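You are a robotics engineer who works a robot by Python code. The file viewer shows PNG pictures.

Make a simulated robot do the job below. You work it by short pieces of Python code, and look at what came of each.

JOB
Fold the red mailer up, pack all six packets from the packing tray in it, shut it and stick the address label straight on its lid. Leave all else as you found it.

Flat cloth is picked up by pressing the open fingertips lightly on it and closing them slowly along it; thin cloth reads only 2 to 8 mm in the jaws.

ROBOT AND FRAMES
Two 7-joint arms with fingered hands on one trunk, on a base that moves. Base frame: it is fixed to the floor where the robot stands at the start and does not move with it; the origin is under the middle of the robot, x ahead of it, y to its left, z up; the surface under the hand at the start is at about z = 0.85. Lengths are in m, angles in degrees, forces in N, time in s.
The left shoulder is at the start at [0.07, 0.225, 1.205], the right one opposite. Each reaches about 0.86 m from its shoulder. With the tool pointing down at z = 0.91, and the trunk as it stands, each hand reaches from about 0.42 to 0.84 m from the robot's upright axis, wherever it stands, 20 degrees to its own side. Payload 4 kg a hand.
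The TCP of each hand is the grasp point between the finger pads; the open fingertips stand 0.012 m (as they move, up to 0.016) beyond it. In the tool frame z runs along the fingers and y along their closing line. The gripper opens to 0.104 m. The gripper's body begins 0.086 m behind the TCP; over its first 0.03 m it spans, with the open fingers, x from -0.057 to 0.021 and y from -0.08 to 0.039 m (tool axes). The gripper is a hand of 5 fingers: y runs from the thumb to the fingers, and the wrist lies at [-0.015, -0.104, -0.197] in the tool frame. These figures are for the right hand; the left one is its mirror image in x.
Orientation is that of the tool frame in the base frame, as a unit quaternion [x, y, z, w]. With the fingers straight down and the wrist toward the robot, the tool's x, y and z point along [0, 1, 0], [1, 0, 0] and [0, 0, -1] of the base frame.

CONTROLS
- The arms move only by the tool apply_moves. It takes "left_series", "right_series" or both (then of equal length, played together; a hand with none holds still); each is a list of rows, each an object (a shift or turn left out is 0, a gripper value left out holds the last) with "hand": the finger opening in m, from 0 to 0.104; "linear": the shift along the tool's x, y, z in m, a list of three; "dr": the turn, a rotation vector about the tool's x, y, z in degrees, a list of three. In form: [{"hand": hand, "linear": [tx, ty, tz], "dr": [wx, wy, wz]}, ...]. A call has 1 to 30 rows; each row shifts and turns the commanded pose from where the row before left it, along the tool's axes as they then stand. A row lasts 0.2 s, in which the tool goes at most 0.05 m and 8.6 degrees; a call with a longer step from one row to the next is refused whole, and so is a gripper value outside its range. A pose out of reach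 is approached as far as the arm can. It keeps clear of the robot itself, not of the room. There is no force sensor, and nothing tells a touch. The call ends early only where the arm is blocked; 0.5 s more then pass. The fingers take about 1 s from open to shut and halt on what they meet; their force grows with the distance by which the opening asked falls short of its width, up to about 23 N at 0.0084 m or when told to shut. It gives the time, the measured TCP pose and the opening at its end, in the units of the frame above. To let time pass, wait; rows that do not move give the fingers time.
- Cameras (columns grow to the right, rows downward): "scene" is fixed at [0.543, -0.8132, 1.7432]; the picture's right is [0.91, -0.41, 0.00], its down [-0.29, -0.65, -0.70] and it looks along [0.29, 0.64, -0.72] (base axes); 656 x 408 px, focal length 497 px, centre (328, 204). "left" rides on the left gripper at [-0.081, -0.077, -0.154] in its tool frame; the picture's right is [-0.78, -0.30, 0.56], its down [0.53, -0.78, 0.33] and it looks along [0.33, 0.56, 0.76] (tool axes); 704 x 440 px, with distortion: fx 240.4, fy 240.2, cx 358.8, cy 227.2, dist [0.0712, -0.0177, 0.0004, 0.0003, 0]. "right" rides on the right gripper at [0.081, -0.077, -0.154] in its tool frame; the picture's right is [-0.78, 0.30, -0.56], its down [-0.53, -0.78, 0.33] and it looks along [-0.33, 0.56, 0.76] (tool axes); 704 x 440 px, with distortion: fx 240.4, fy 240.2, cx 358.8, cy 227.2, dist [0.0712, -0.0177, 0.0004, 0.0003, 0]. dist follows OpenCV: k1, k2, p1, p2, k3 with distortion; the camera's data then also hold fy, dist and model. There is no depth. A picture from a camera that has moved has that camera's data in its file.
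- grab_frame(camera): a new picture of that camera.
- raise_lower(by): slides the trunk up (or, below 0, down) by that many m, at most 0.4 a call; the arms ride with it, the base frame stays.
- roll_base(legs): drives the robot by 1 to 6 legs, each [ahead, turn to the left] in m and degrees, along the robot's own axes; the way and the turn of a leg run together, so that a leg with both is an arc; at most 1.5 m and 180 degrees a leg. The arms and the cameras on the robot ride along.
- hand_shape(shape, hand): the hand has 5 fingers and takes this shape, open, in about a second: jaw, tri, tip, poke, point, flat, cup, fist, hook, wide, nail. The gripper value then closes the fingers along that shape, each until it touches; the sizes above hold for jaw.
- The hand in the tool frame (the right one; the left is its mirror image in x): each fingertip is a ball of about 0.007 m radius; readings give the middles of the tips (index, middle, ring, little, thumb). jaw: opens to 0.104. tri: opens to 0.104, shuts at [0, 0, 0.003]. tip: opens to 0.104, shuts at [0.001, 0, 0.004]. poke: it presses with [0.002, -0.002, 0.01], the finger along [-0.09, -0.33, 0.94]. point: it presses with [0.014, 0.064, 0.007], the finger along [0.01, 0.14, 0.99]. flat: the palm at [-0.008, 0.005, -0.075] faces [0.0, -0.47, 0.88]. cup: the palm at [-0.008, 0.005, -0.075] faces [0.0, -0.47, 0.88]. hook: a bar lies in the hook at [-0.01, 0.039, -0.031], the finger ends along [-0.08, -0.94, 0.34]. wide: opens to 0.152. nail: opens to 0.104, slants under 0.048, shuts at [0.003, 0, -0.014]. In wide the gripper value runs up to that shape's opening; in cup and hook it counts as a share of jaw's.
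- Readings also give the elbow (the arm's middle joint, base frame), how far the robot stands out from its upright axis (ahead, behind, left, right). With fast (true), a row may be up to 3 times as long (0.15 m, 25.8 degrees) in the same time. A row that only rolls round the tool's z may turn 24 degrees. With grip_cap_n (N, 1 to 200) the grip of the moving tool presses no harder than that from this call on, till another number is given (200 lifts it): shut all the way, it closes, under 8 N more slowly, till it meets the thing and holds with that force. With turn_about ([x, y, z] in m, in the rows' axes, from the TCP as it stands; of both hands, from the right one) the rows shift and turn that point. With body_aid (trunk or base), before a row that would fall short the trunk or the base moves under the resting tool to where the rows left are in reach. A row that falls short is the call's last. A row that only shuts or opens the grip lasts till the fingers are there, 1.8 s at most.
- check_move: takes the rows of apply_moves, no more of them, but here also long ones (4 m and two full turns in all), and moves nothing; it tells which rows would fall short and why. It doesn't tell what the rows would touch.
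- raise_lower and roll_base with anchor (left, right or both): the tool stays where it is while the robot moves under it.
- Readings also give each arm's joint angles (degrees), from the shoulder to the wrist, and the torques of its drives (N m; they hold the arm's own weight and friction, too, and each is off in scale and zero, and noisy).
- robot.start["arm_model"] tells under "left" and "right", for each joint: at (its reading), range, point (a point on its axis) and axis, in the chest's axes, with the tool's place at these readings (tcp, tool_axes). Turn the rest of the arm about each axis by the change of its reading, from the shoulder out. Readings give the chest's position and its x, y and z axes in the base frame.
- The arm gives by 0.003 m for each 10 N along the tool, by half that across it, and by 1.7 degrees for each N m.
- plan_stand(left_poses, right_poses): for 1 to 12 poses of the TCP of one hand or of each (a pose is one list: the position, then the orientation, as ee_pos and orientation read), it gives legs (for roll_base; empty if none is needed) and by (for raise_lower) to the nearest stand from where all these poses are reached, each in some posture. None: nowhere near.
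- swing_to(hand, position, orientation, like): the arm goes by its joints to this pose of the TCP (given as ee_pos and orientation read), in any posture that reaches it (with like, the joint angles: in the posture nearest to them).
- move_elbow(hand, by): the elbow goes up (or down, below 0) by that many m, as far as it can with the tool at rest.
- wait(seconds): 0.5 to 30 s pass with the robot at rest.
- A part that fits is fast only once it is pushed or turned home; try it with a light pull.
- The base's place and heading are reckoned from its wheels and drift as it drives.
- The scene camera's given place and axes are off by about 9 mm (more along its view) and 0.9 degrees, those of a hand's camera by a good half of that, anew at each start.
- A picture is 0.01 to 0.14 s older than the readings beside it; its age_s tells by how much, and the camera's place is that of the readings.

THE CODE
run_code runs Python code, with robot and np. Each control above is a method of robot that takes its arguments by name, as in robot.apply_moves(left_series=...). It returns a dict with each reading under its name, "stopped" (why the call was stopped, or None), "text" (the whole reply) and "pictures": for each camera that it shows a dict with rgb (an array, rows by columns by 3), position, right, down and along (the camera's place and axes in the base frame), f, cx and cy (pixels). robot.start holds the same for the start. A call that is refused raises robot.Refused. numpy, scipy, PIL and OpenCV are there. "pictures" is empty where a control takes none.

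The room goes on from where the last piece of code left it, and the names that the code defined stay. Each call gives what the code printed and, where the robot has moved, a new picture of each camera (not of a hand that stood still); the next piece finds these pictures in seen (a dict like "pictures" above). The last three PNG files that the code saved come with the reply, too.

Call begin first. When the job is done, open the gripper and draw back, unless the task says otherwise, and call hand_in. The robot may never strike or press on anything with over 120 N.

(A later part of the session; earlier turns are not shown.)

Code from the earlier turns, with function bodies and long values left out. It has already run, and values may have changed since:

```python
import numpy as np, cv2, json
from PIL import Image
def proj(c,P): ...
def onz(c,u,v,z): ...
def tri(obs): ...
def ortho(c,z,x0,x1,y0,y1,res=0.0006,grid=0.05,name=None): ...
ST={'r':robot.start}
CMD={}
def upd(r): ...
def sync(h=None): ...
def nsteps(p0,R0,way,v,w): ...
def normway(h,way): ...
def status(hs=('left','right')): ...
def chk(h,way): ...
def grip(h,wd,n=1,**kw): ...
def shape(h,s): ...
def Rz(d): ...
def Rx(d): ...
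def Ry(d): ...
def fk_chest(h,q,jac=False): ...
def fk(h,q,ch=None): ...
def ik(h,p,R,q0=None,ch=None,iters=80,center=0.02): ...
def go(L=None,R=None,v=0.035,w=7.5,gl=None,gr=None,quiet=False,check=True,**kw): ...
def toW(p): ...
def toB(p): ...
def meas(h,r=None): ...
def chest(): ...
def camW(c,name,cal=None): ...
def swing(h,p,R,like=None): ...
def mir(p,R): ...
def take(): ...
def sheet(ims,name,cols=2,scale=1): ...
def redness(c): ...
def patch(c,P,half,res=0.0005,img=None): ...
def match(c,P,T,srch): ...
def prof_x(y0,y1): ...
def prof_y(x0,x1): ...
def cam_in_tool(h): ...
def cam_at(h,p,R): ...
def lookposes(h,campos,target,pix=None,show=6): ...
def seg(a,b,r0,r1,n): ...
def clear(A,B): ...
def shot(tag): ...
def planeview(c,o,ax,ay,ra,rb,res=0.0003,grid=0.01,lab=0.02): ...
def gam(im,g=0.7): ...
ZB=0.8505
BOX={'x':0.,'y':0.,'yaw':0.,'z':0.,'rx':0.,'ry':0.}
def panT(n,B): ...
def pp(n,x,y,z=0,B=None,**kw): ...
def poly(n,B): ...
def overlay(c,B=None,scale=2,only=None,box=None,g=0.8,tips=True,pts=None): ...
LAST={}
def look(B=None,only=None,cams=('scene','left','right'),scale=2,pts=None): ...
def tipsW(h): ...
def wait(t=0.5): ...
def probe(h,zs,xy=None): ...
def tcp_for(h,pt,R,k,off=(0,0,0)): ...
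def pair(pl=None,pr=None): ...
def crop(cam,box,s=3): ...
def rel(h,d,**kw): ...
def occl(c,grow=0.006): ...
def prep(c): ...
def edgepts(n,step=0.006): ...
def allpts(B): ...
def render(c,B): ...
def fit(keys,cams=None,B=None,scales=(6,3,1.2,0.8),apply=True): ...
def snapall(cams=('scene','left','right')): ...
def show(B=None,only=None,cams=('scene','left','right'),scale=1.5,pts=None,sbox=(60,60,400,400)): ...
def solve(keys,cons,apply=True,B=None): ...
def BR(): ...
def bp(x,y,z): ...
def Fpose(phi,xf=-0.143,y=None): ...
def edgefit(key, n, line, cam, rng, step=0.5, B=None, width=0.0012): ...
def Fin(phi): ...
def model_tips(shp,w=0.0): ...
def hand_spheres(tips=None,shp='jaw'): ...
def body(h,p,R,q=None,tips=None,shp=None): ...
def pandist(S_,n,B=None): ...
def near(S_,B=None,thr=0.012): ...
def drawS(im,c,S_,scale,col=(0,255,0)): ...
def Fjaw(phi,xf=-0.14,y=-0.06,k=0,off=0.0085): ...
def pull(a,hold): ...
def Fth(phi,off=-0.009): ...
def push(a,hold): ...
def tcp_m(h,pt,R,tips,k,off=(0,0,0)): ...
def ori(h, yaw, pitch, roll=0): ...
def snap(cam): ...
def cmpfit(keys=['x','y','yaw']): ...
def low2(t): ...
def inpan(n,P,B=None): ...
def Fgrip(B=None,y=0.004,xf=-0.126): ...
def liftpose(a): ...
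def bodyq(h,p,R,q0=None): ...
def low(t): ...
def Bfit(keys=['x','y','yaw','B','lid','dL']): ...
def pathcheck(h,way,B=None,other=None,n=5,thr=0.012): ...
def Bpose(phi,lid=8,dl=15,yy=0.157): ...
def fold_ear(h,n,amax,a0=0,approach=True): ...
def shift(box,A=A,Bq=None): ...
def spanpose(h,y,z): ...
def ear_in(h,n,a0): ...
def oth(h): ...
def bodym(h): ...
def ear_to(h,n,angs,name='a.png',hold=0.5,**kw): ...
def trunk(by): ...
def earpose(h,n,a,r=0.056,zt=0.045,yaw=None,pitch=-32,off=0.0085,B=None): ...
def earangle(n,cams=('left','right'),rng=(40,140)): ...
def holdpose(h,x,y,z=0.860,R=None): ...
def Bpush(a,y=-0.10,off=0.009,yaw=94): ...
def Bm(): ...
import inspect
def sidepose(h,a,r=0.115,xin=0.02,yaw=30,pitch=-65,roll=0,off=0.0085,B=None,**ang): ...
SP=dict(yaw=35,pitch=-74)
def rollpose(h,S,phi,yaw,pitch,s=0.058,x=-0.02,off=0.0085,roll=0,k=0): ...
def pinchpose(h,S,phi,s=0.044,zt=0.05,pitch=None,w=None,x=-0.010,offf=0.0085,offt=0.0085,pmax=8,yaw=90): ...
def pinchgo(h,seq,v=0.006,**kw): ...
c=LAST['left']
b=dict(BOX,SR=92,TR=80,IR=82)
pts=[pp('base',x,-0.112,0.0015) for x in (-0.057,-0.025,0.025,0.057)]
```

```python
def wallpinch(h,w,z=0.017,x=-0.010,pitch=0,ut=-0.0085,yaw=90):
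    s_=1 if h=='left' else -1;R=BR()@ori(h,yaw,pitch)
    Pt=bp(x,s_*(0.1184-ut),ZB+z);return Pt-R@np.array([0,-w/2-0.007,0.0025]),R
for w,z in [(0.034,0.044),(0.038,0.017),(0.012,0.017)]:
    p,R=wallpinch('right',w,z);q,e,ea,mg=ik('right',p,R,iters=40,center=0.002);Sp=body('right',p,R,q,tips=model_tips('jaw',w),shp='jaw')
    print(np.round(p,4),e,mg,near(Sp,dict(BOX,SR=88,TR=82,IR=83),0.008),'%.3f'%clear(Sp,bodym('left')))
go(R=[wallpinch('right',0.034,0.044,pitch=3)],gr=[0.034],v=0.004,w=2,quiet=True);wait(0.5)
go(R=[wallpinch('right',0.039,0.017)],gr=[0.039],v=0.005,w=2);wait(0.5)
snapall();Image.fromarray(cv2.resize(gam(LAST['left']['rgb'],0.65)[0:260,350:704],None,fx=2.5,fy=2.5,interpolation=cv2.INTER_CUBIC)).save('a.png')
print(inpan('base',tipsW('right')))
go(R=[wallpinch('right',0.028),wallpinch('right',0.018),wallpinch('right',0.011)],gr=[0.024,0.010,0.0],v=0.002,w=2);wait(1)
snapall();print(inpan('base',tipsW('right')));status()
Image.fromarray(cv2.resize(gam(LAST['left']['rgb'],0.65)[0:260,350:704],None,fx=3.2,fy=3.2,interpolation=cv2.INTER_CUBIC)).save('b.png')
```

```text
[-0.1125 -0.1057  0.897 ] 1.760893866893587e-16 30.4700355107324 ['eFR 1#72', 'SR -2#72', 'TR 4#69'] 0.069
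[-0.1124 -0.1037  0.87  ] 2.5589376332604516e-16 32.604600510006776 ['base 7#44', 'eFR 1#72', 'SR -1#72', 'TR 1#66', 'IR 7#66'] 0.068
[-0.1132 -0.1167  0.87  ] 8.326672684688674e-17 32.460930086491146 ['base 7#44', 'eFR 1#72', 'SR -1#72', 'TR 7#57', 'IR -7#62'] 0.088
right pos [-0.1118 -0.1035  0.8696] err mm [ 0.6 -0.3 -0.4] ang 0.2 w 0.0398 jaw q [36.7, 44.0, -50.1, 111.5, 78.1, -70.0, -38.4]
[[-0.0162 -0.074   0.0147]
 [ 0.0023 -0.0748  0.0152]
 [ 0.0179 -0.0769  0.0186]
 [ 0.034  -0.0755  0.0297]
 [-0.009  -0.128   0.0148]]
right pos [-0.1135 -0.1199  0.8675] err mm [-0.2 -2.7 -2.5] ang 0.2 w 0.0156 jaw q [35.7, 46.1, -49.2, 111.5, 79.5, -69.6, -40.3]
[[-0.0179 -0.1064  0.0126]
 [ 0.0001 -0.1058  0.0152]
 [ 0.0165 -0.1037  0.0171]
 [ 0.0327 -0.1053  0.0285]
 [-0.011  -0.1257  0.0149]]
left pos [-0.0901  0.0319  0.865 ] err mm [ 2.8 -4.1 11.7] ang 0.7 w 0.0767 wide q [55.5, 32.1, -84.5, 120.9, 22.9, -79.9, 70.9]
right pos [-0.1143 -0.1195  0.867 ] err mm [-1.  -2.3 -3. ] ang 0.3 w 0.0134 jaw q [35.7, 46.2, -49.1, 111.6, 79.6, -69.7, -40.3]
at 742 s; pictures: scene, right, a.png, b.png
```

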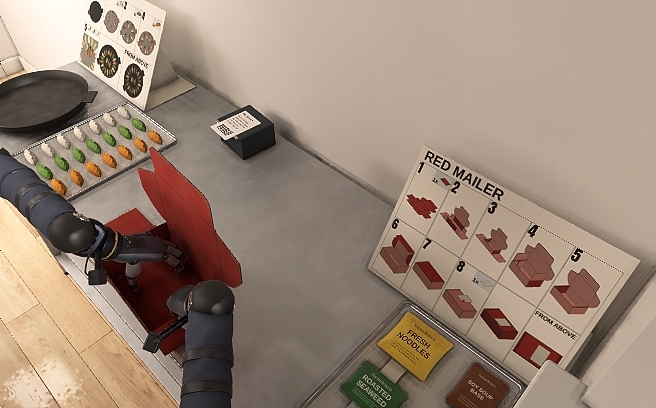

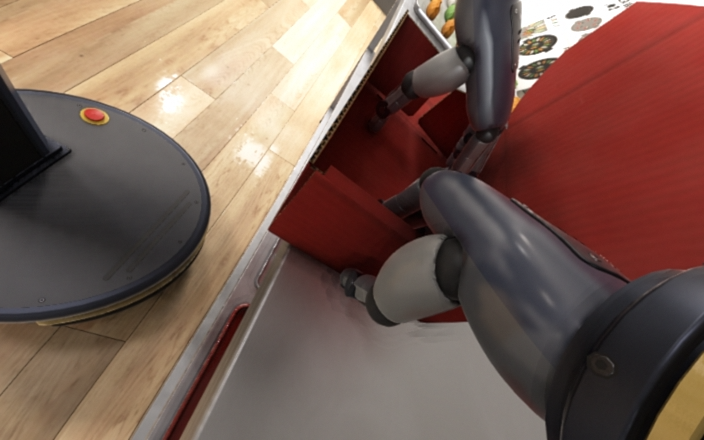

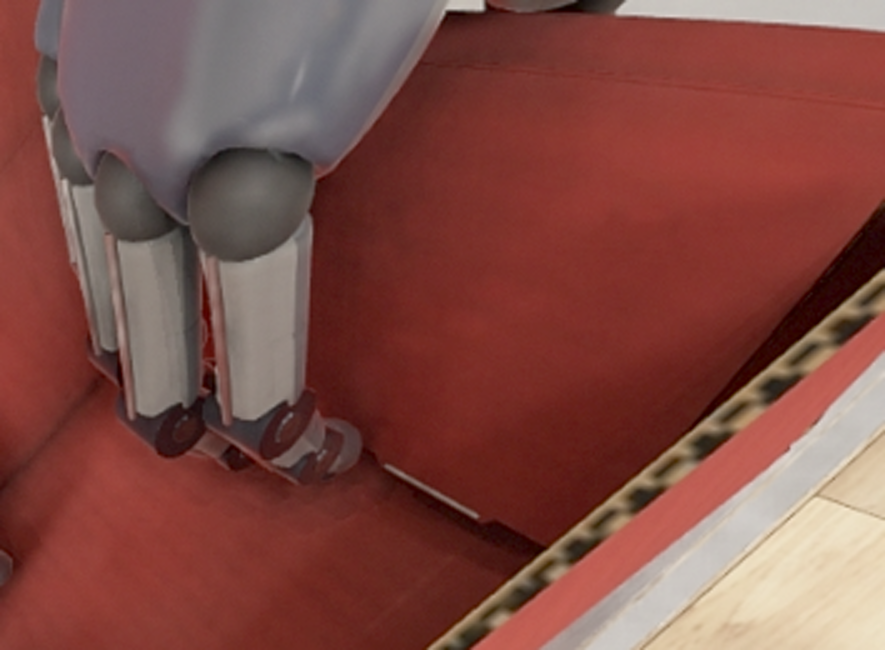

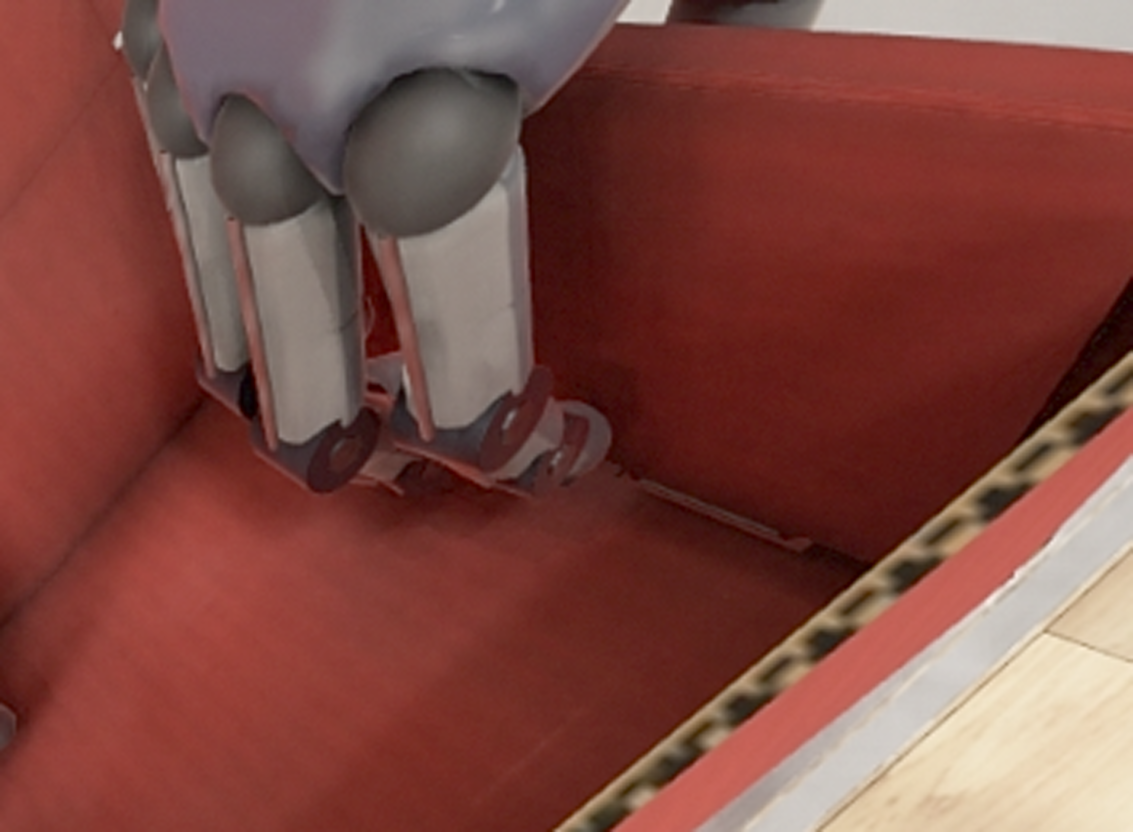

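```python
c=LAST['left']
for uv in [(350+640/3.2,483/3.2),(350+775/3.2,537/3.2)]: print(inpan('base',onz(c,*uv,0.852)))
p,R=CMD['right']
go(R=[(p+BR()@[0,0.004,0],R)],gr=[0.05],v=0.001,quiet=True);wait(1)
go(R=[(p+BR()@[0,0.004,0.09],R)],v=0.015,quiet=True);wait(1)
snapall();BOX.update(SR=90,TR=90,IR=90,eFR=90,eBR=90)
fit(['x','y','yaw','F','B','SR'],scales=(4,2,1))
Image.fromarray(cv2.resize(gam(LAST['left']['rgb'],0.65)[0:260,350:704],None,fx=3.2,fy=3.2,interpolation=cv2.INTER_CUBIC)).save('a.png')
Image.fromarray(overlay(LAST['left'],scale=1.5)).save('b.png')
Image.fromarray(overlay(LAST['right'],scale=1.5)).save('c.png')
```

```text
[-0.0292 -0.1104  0.0012]
[-0.0522 -0.1103  0.0012]
fit x=-0.0974(0.0002) y=-0.0046(0.0004) yaw=-3.6(0.1) F=88.5(0.2) B=86.6(0.1) SR=89.4(0.3) med res 0.77 n 541
at 747 s; pictures: scene, right, a.png, b.png, c.png
```

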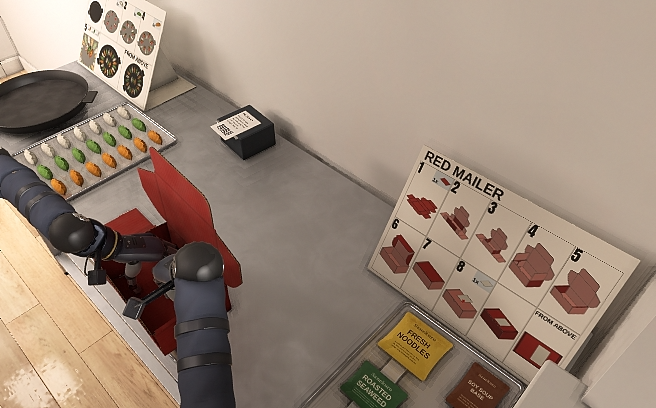

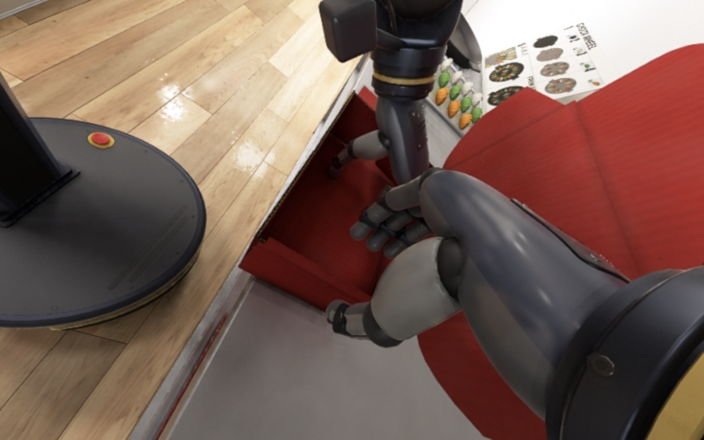

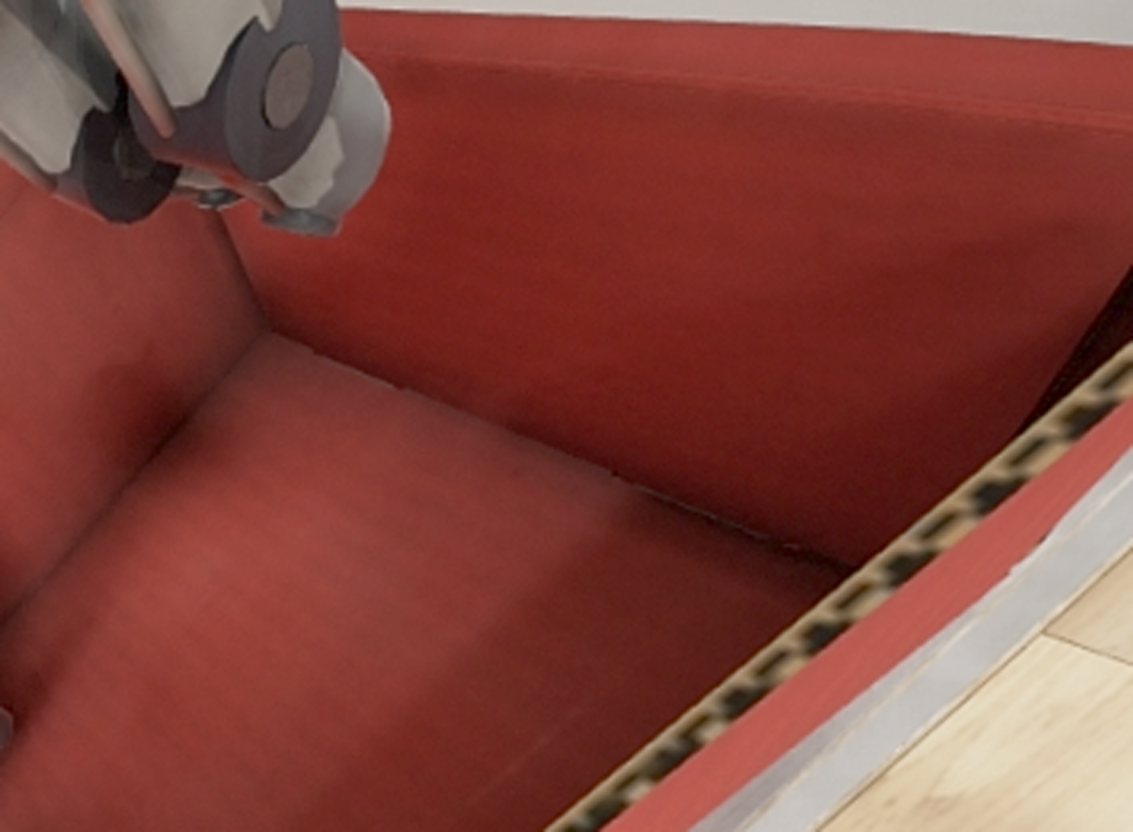

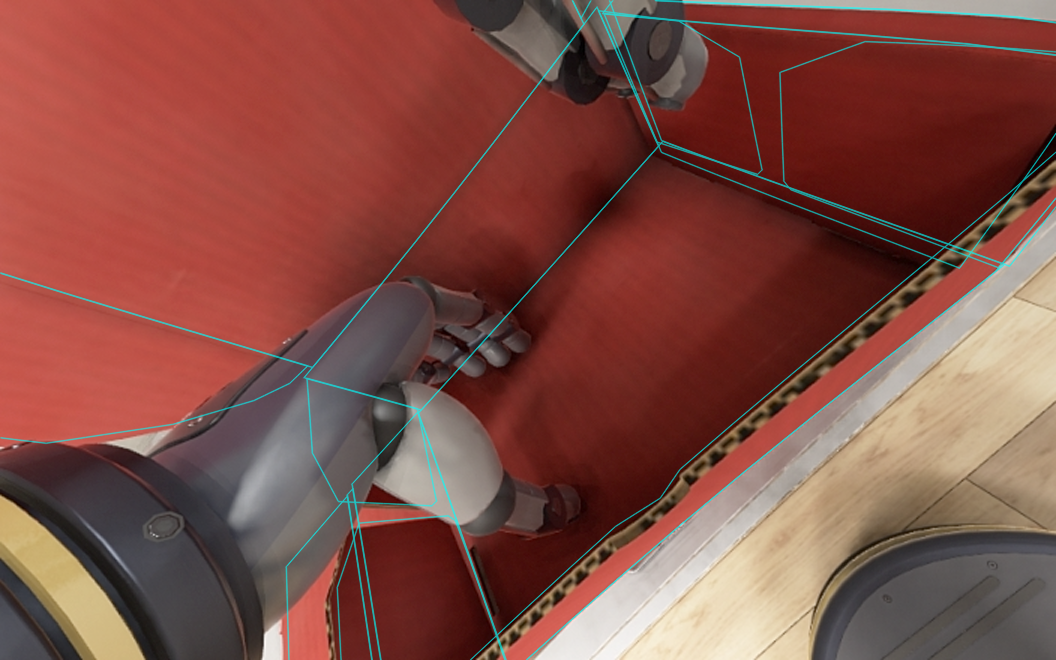

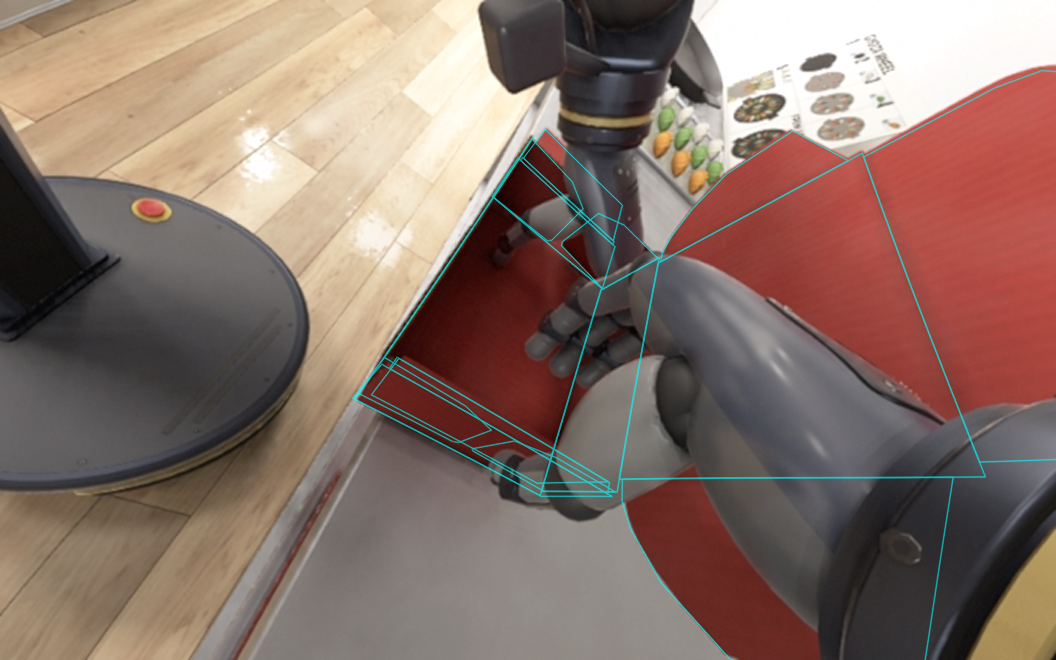

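```python
BOX.update(F=86.5,SR=89.5)
p,R=CMD['left']
RLp=BR()@ori('left',35,-40)
way=[(p+[-0.003,0,0.03],R),(p+[-0.012,0.0,0.115],R),(np.array([-0.17,0.24,0.97]),RLp)]
pathcheck('left',way[1:],thr=0.004,other=bodym('right'))
go(L=way,v=0.025,quiet=True)
shape('left','point')
go(R=wallpinch('right',0.04,z=0.045,ut=-0.0235),gr=0.04,v=0.015,quiet=True)
grip('right',0.0,grip_cap_n=15);status(['right'])
def boxmove(h,x,y,yaw,lift=0.0,v=0.006):
    p,R=CMD[h];c=np.array([BOX['x'],BOX['y'],0]);dR=Rz(yaw-BOX['yaw']);p1=dR@(p-c)+[x,y,0]
    way=[(p1,dR@R)] if lift==0 else [(p+[0,0,lift],R),(p1+[0,0,lift],dR@R),(p1,dR@R)]
    go(**{h[0].upper():way},v=v,w=2,quiet=True);BOX.update(x=x,y=y,yaw=yaw)
boxmove('right',-0.096,0.0,4.5);wait(0.5)
snapall();fit(['x','y','yaw'],scales=(10,6,3,1));fit(['x','y','yaw','B','lid','dL','dR'],scales=(3,1))
show()
```

```text
t0.4 [-0.131  0.118  0.969] ik 0.028 0 [] 0.148
  t0.6 [-0.144  0.158  0.969] ik 0.053 0 [] 0.186
  t0.8 [-0.157  0.199  0.97 ] ik 0.029 0 [] 0.227
Traceback (most recent call last):
  File "code119", line 7, in <module>
    go(L=way,v=0.025,quiet=True)
    ~~^^^^^^^^^^^^^^^^^^^^^^^^^^
  File "code7", line 13, in go
    raise RuntimeError('CHECK: '+t['text'])
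RuntimeError: CHECK: left hand would fall short: row 3 (row 3: joint 4 at its end (1 is at the shoulder); short by 0.151 m and 32.0 degrees; another posture of the arm reaches the last pose; with body_aid the robot looks for a place from which the rows are in reach)
left fingertips at the last pose, as now bent (base frame): [[0.365, 0.059, 0.995], [0.37, 0.075, 0.995], [0.373, 0.092, 0.999], [0.369, 0.109, 1.01], [0.299, 0.084, 0.938]]
at 747 s; pictures: scene
```

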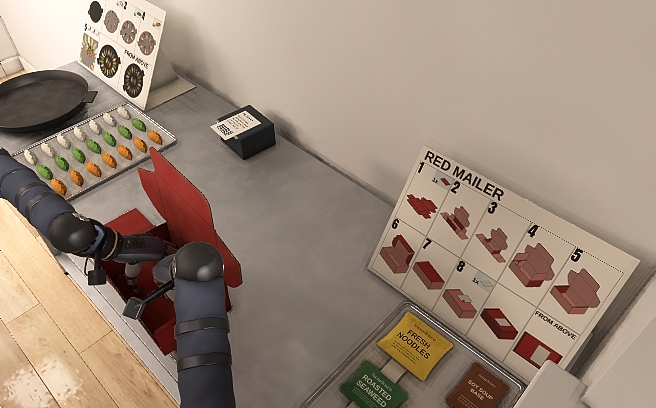

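```python
p,R=CMD['left']
way=[(p+[-0.003,0,0.03],R),(p+[-0.006,0.0,0.105],R),(np.array([-0.095,0.10,0.965]),BR()@ori('left',60,-12)),(np.array([-0.11,0.24,0.94]),BR()@ori('left',70,-45))]
pathcheck('left',way[1:],thr=0.006,other=bodym('right'));chk('left',way)
```

```text
t0.8 [-0.107  0.212  0.945] ik 0.000 1 [] 0.229
  t1.0 [-0.11  0.24  0.94] ik 0.005 0 [] 0.260
every row is in reach
left fingertips at the last pose, as now bent (base frame): [[0.404, 0.067, 0.968], [0.417, 0.078, 0.968], [0.429, 0.09, 0.972], [0.435, 0.107, 0.982], [0.367, 0.121, 0.905]]
at 747 s; pictures: scene
```

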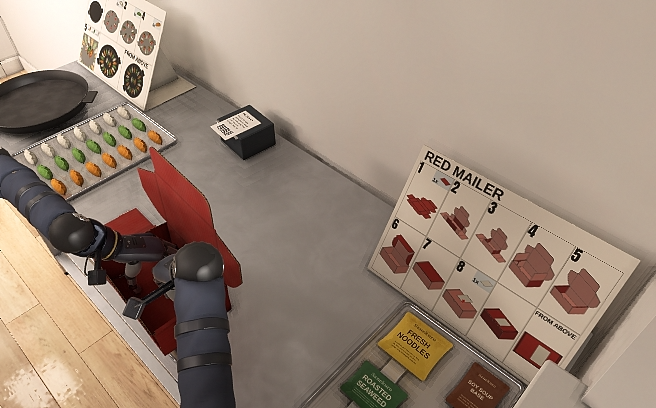

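```python
go(L=way,v=0.025)
shape('left','point')
go(R=wallpinch('right',0.04,z=0.045,ut=-0.0235),gr=0.04,v=0.015,quiet=True)
grip('right',0.0,grip_cap_n=15);status(['right'])
def boxmove(h,x,y,yaw,lift=0.0,v=0.006):
    p,R=CMD[h];c=np.array([BOX['x'],BOX['y'],0]);dR=Rz(yaw-BOX['yaw']);p1=dR@(p-c)+[x,y,0]
    way=[(p1,dR@R)] if lift==0 else [(p+[0,0,lift],R),(p1+[0,0,lift],dR@R),(p1,dR@R)]
    go(**{h[0].upper():way},v=v,w=2,quiet=True);BOX.update(x=x,y=y,yaw=yaw)
boxmove('right',-0.096,0.0,4.5);wait(0.5)
snapall();fit(['x','y','yaw'],scales=(10,6,3,1));fit(['x','y','yaw','B','lid','dL','dR'],scales=(3,1))
show()
```

```text
left pos [-0.1079  0.2386  0.9392] err mm [ 2.1 -1.4 -0.8] ang 0.1 w 0.0774 wide q [6.8, 74.0, -32.6, 104.0, 163.7, -48.9, -109.1]
left point [[-0.0142, 0.0641, -0.0011], [0.0092, -0.008, -0.0522], [0.0255, -0.0087, -0.058], [0.0382, -0.0099, -0.062], [-0.0191, 0.0339, -0.0265]] 0.0 None
right pos [-0.1154 -0.1194  0.8976] err mm [-0.8 -0.7 -0.4] ang 0.1 w 0.0076 jaw q [38.0, 47.0, -47.5, 114.5, 81.5, -72.5, -37.4]
fit x=-0.0781(0.0002) y=-0.0014(0.0003) yaw=-3.4(0.1) med res 0.76 n 751
fit x=-0.0780(0.0002) y=-0.0013(0.0003) yaw=-3.4(0.1) B=85.0(0.6) lid=2.0(0.8) dL=10.3(0.6) dR=-0.7(0.8) med res 0.71 n 751
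at 759 s; pictures: scene, right, left, a.png, b.png, c.png
```

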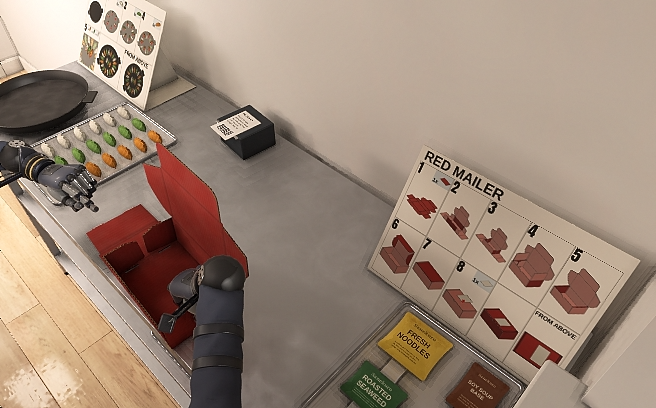

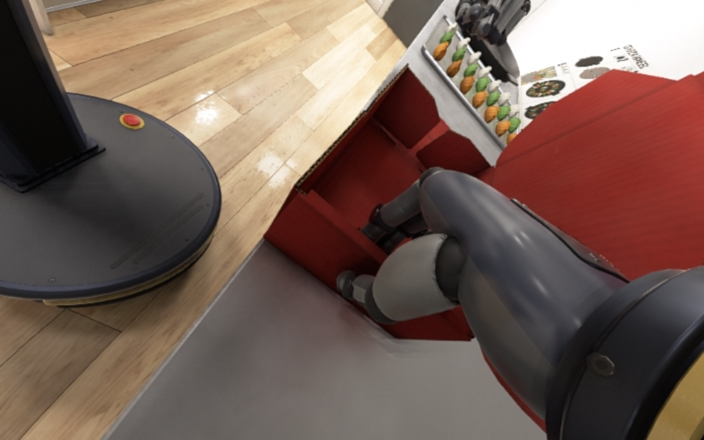

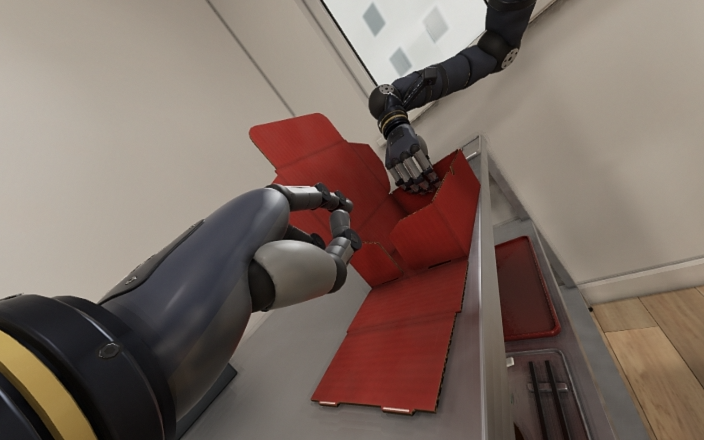

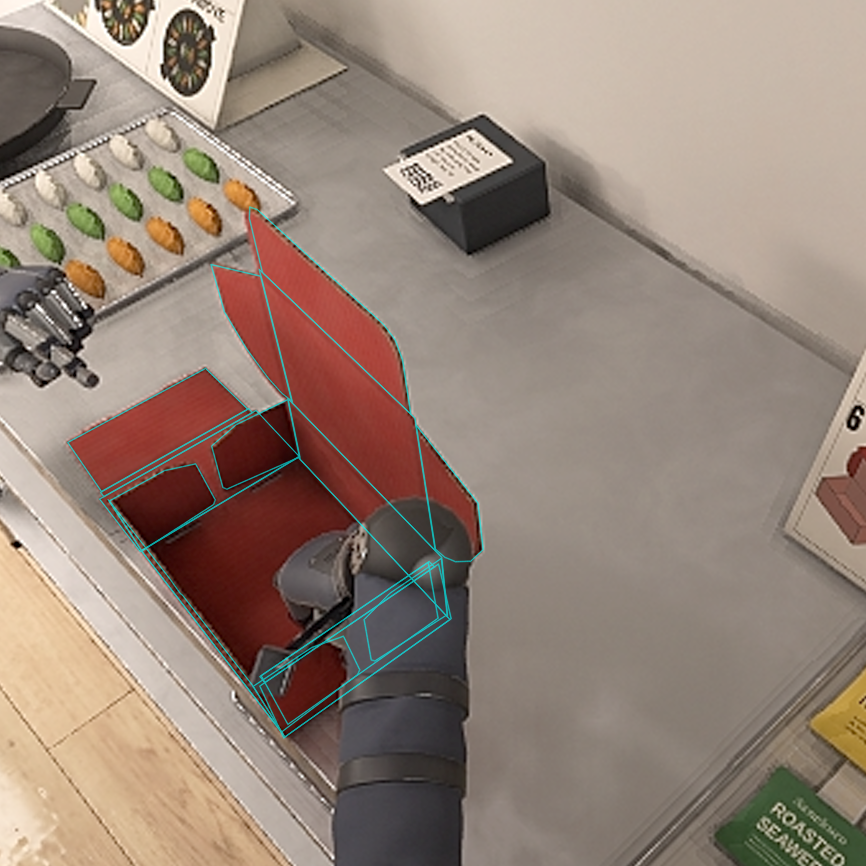

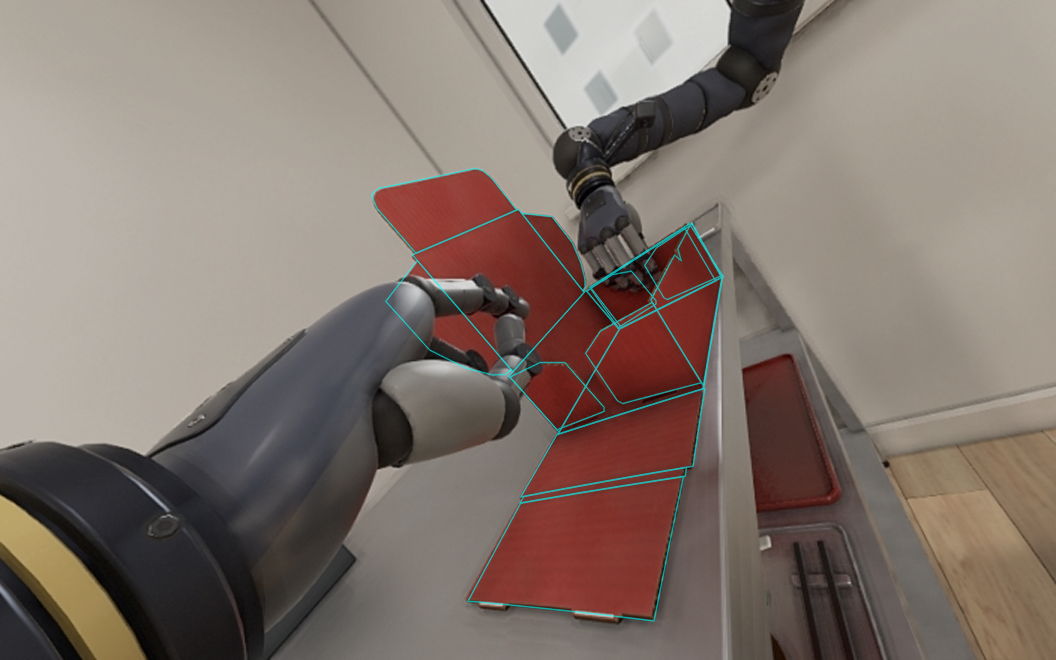

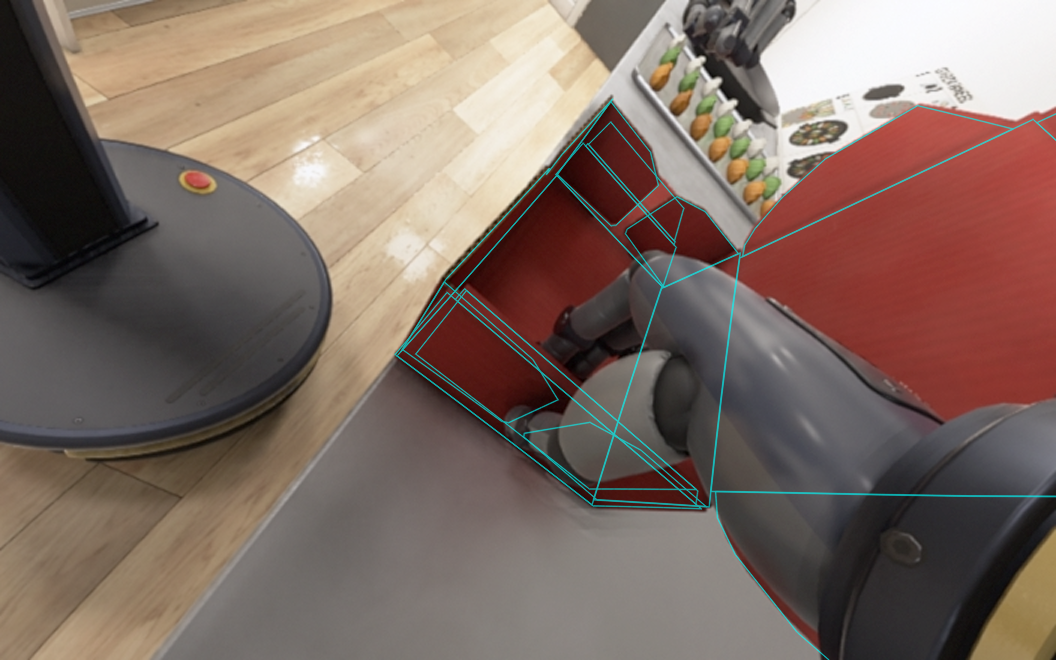

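```python
grip('right',0.045,grip_cap_n=200);wait(0.5)
p,R=CMD['right']
way=[(p+[0,0,0.062],R),(bp(-0.015,-0.06,0.965),BR()@ori('right',50,0)),(bp(-0.012,0.0,0.965),BR()@ori('right',10,0))]
pathcheck('right',way,thr=0.008,other=bodym('left'))
go(R=way,v=0.025)
shape('right','wide');grip('right',0.076);wait(0.5)
snapall();fit(['x','y','yaw'],scales=(6,3,1))
RH=BR()@ori('right',0,0)
way=[holdpose('right',-0.012,0.0,0.91,R=RH),holdpose('right',-0.012,0.04,0.868,R=RH),holdpose('right',-0.012,0.078,0.868,R=RH)]
pathcheck('right',way,thr=0.008,other=bodym('left'));chk('right',way+[(way[-1][0]+[-0.05,0,0],RH)])
```

```text
right pos [-0.0905  0.0009  0.9649] err mm [-0.5  1.5 -0.1] ang 0.0 w 0.0437 jaw q [47.2, 15.9, -59.5, 124.1, 20.8, -110.3, 62.1]
right wide [[0.0064, 0.0805, -0.0132], [-0.0109, 0.0795, -0.0118], [-0.0277, 0.0812, -0.0156], [-0.0448, 0.0736, -0.0313], [-0.0018, -0.0816, -0.013]] 0.1472 None
fit x=-0.0787(0.0002) y=-0.0015(0.0002) yaw=-3.4(0.1) med res 0.85 n 765
every row is in reach
right fingertips at the last pose, as now bent (base frame): [[0.465, -0.042, 0.868], [0.471, -0.058, 0.868], [0.476, -0.074, 0.872], [0.483, -0.087, 0.886], [0.381, -0.077, 0.869]]
at 769 s; pictures: scene, right
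```

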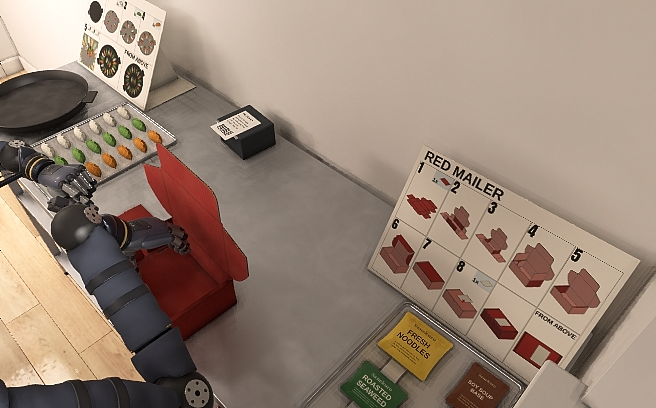

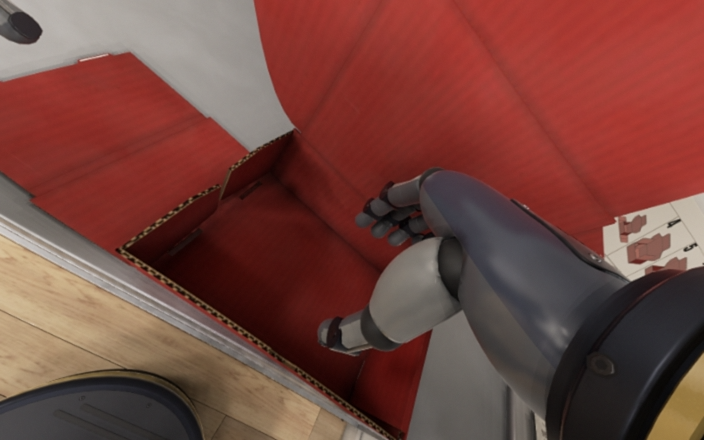

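```python
go(R=way,v=0.02,quiet=True)
rel('right',[-0.043,0,0],v=0.007,quiet=True);wait(0.5)
snapall();BOX['x']-=0.022;BOX['yaw']+=7
fit(['x','y','yaw'],scales=(12,6,3,1));fit(['x','y','yaw','B','F','dL'],scales=(3,1))
print(inpan('base',tipsW('right'))[[0,4]]);print(pp('IL',-0.0715,0.235))
show(cams=('scene','left'))
```

```text
fit x=-0.1048(0.0002) y=0.0040(0.0003) yaw=2.6(0.1) med res 0.85 n 760
fit x=-0.1048(0.0002) y=0.0039(0.0003) yaw=2.6(0.1) B=85.2(0.1) F=86.9(0.6) dL=9.0(0.8) med res 0.78 n 769
[[ 0.0244  0.0743  0.016 ]
 [-0.066   0.0785  0.0178]]
[-0.1869  0.2354  0.8505]
at 773 s; pictures: scene, right, a.png, b.png
```

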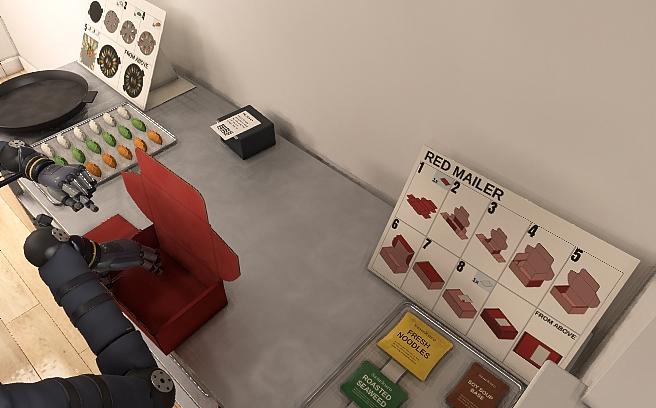

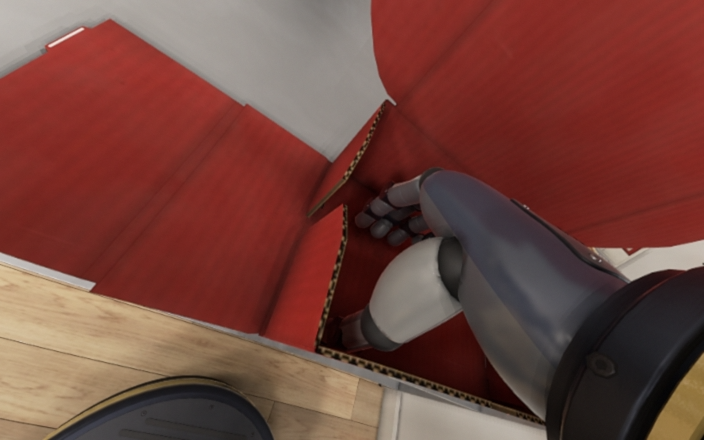

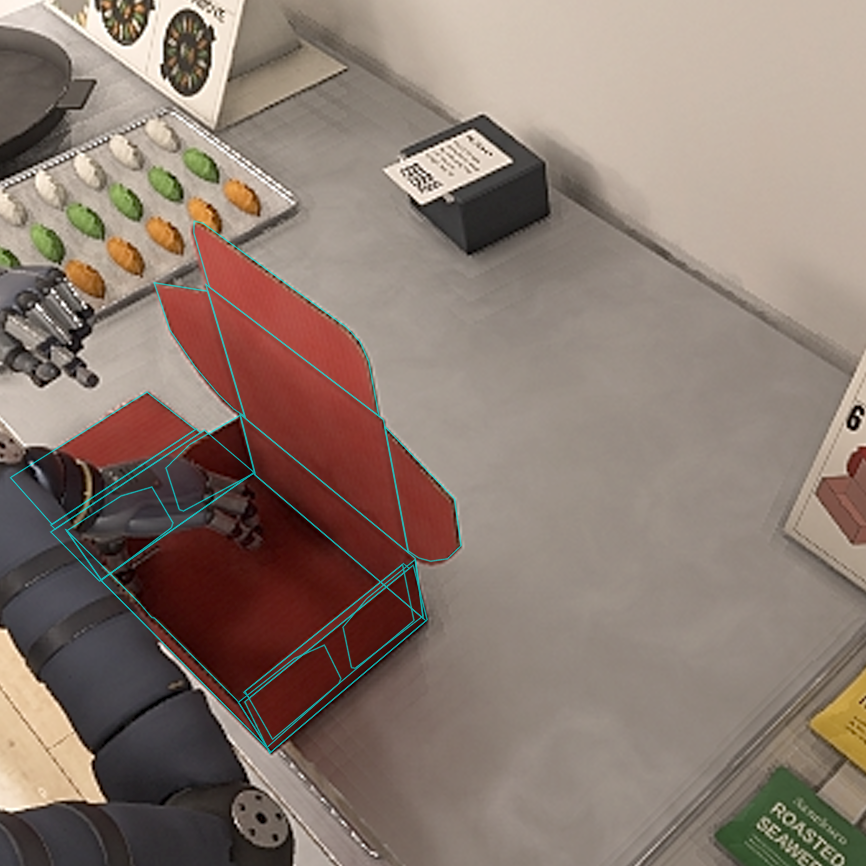

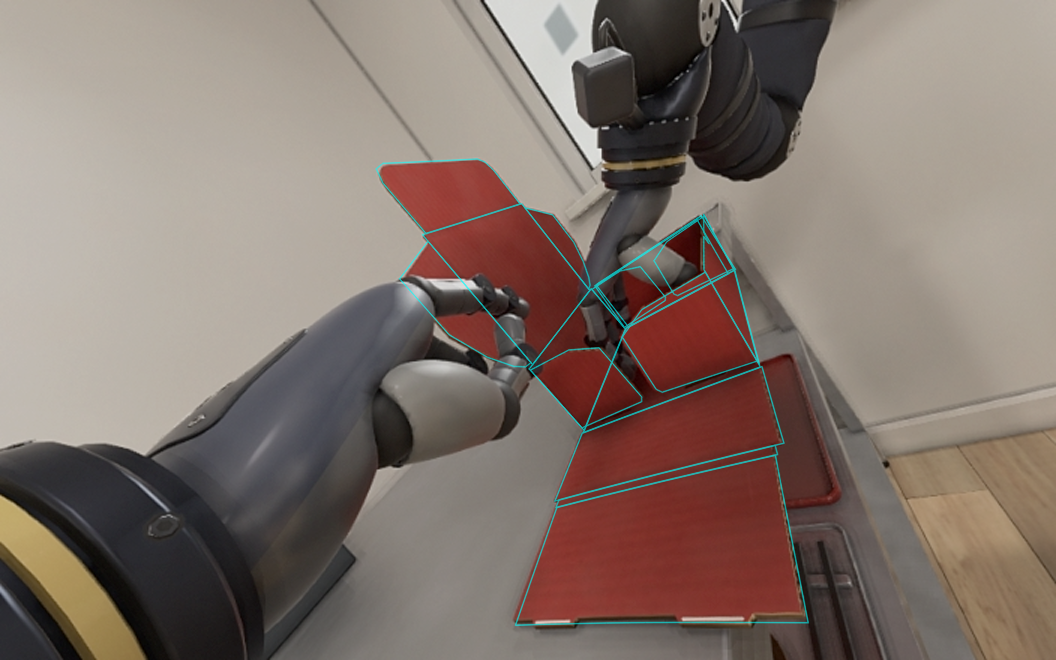

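```python
for a in range(30,95,10):
    b=dict(BOX,SL=a,TL=2,IL=4)
    P=np.array([np.r_[pp(n,x,y,0,B=b),0.0015] for n,x,y in [('SL',0.078,0.19),('SL',0.078,0.196)]+[('IL',0.073-0.003*(y-0.2028)/0.076,y) for y in np.linspace(0.203,0.279,9)]])
    print(a,'%.4f'%pandist(P,'dL',b).min(),end='; ')
print()
RH=BR()@ori('right',15,0)
way=[holdpose('right',-0.005,0.07,0.868),holdpose('right',0.0,-0.036,0.868,R=RH),holdpose('right',0.0,-0.036,0.849,R=RH)]
print(near(bodyq('right',way[1][0],RH)[0],thr=0.012))
go(R=way,v=0.015,quiet=True);wait(0.5);status(['right'])
p,R,b=sidepose('left',0,xin=0.011,off=0.014,**SP)
d=R@np.array([0,0,1.]);d[2]=0;d/=np.linalg.norm(d)
way=[(np.array([-0.17,0.28,0.91]),BR()@ori('left',55,-58)),(p-d*0.05+[0,0,0.10],R),(p-d*0.05,R),(p-d*0.025,R)]
pathcheck('left',way,thr=0.012,other=bodym('right'));chk('left',way)
```

```text
30 0.0690; 40 0.0566; 50 0.0381; 60 0.0145; 70 0.0031; 80 0.0044; 90 0.0028; 
['base 9#35']
right pos [-0.1023 -0.031   0.8638] err mm [ 0.1  0.7 10.4] ang 0.9 w 0.0755 wide q [39.3, 30.8, -68.0, 123.2, 17.5, -84.7, 57.4]
  t0.2 [-0.122  0.248  0.934] ik 0.000 0 [] 0.176
  t0.4 [-0.134  0.256  0.928] ik 0.000 1 [] 0.182
  t0.6 [-0.146  0.264  0.922] ik 0.000 2 [] 0.188
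  t0.8 [-0.209  0.271  0.777] ik 0.000 24 ['IL 12#35'] 0.265
  t1.0 [-0.204  0.269  0.777] ik 0.000 25 ['IL 9#35'] 0.263
every row is in reach
left fingertips at the last pose, as now bent (base frame): [[0.303, 0.071, 0.837], [0.233, 0.106, 0.786], [0.231, 0.123, 0.785], [0.228, 0.135, 0.786], [0.268, 0.073, 0.814]]
at 776 s; pictures: scene, right
```

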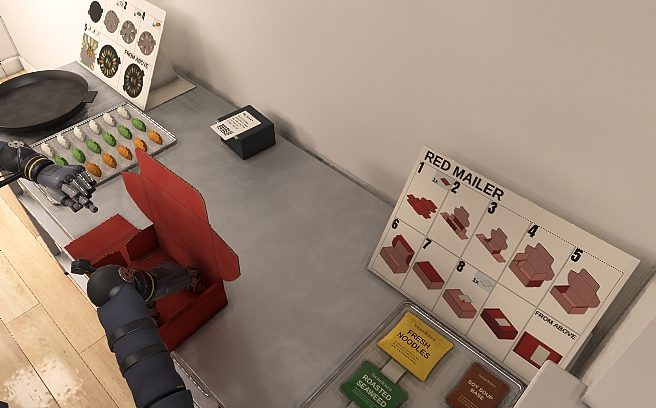

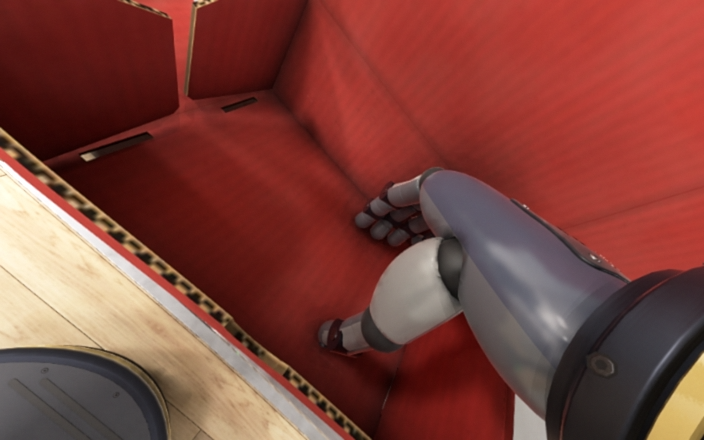

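```python
go(L=way,v=0.03)
snapall();fit(['x','y','yaw'],scales=(3,1));print(tipsW('left')[0],inpan('IL',tipsW('left')[0]))
way=[sidepose('left',0,xin=0.013,off=0.013,**SP)[:2],sidepose('left',5,xin=0.013,**SP)[:2],sidepose('left',10,xin=0.015,**SP)[:2],sidepose('left',16,xin=0.022,**SP)[:2],sidepose('left',25,xin=0.028,**SP)[:2]]
tp=[w_[0]+w_[1]@np.array(ST['r']['left_fingertips'][0]) for w_ in way];print(np.round(tp,3))
assert tp[0][0]<-0.169
way+=[sidepose('left',a,xin=0.03,r=0.11,TL=2,IL=3,**SP)[:2] for a in [32,42,50,57]]
go(L=way,v=0.009);wait(0.5)
snapall();BOX.update(SL=57,TL=2,IL=4)
fit(['x','y','yaw','SL','dL','B'],scales=(8,4,2,1))
show()
```

```text
left pos [-0.2041  0.2681  0.777 ] err mm [ 0.3 -0.6 -0.1] ang 0.1 w 0.0 point q [-29.7, 9.1, 18.0, 80.1, 148.4, -76.2, -136.2]
fit x=-0.1060(0.0001) y=0.0020(0.0003) yaw=2.5(0.1) med res 0.84 n 586
[-0.197   0.2471  0.8365] [-0.0801  0.2489 -0.014 ]
[[-0.175  0.233  0.838]
 [-0.175  0.233  0.852]
 [-0.173  0.232  0.862]
 [-0.166  0.231  0.874]
 [-0.16   0.226  0.892]]
left pos [-0.1641  0.2031  0.8806] err mm [-0.8 -1.5 -0.1] ang 0.2 w 0.0962 point q [-34.5, 6.0, 12.9, 107.6, 142.7, -54.6, -127.5]
fit x=-0.1059(0.0001) y=0.0029(0.0005) yaw=2.6(0.1) SL=56.4(0.4) dL=8.8(0.8) B=84.9(0.1) med res 0.93 n 579
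at 785 s; pictures: scene, left, a.png, b.png, c.png
```

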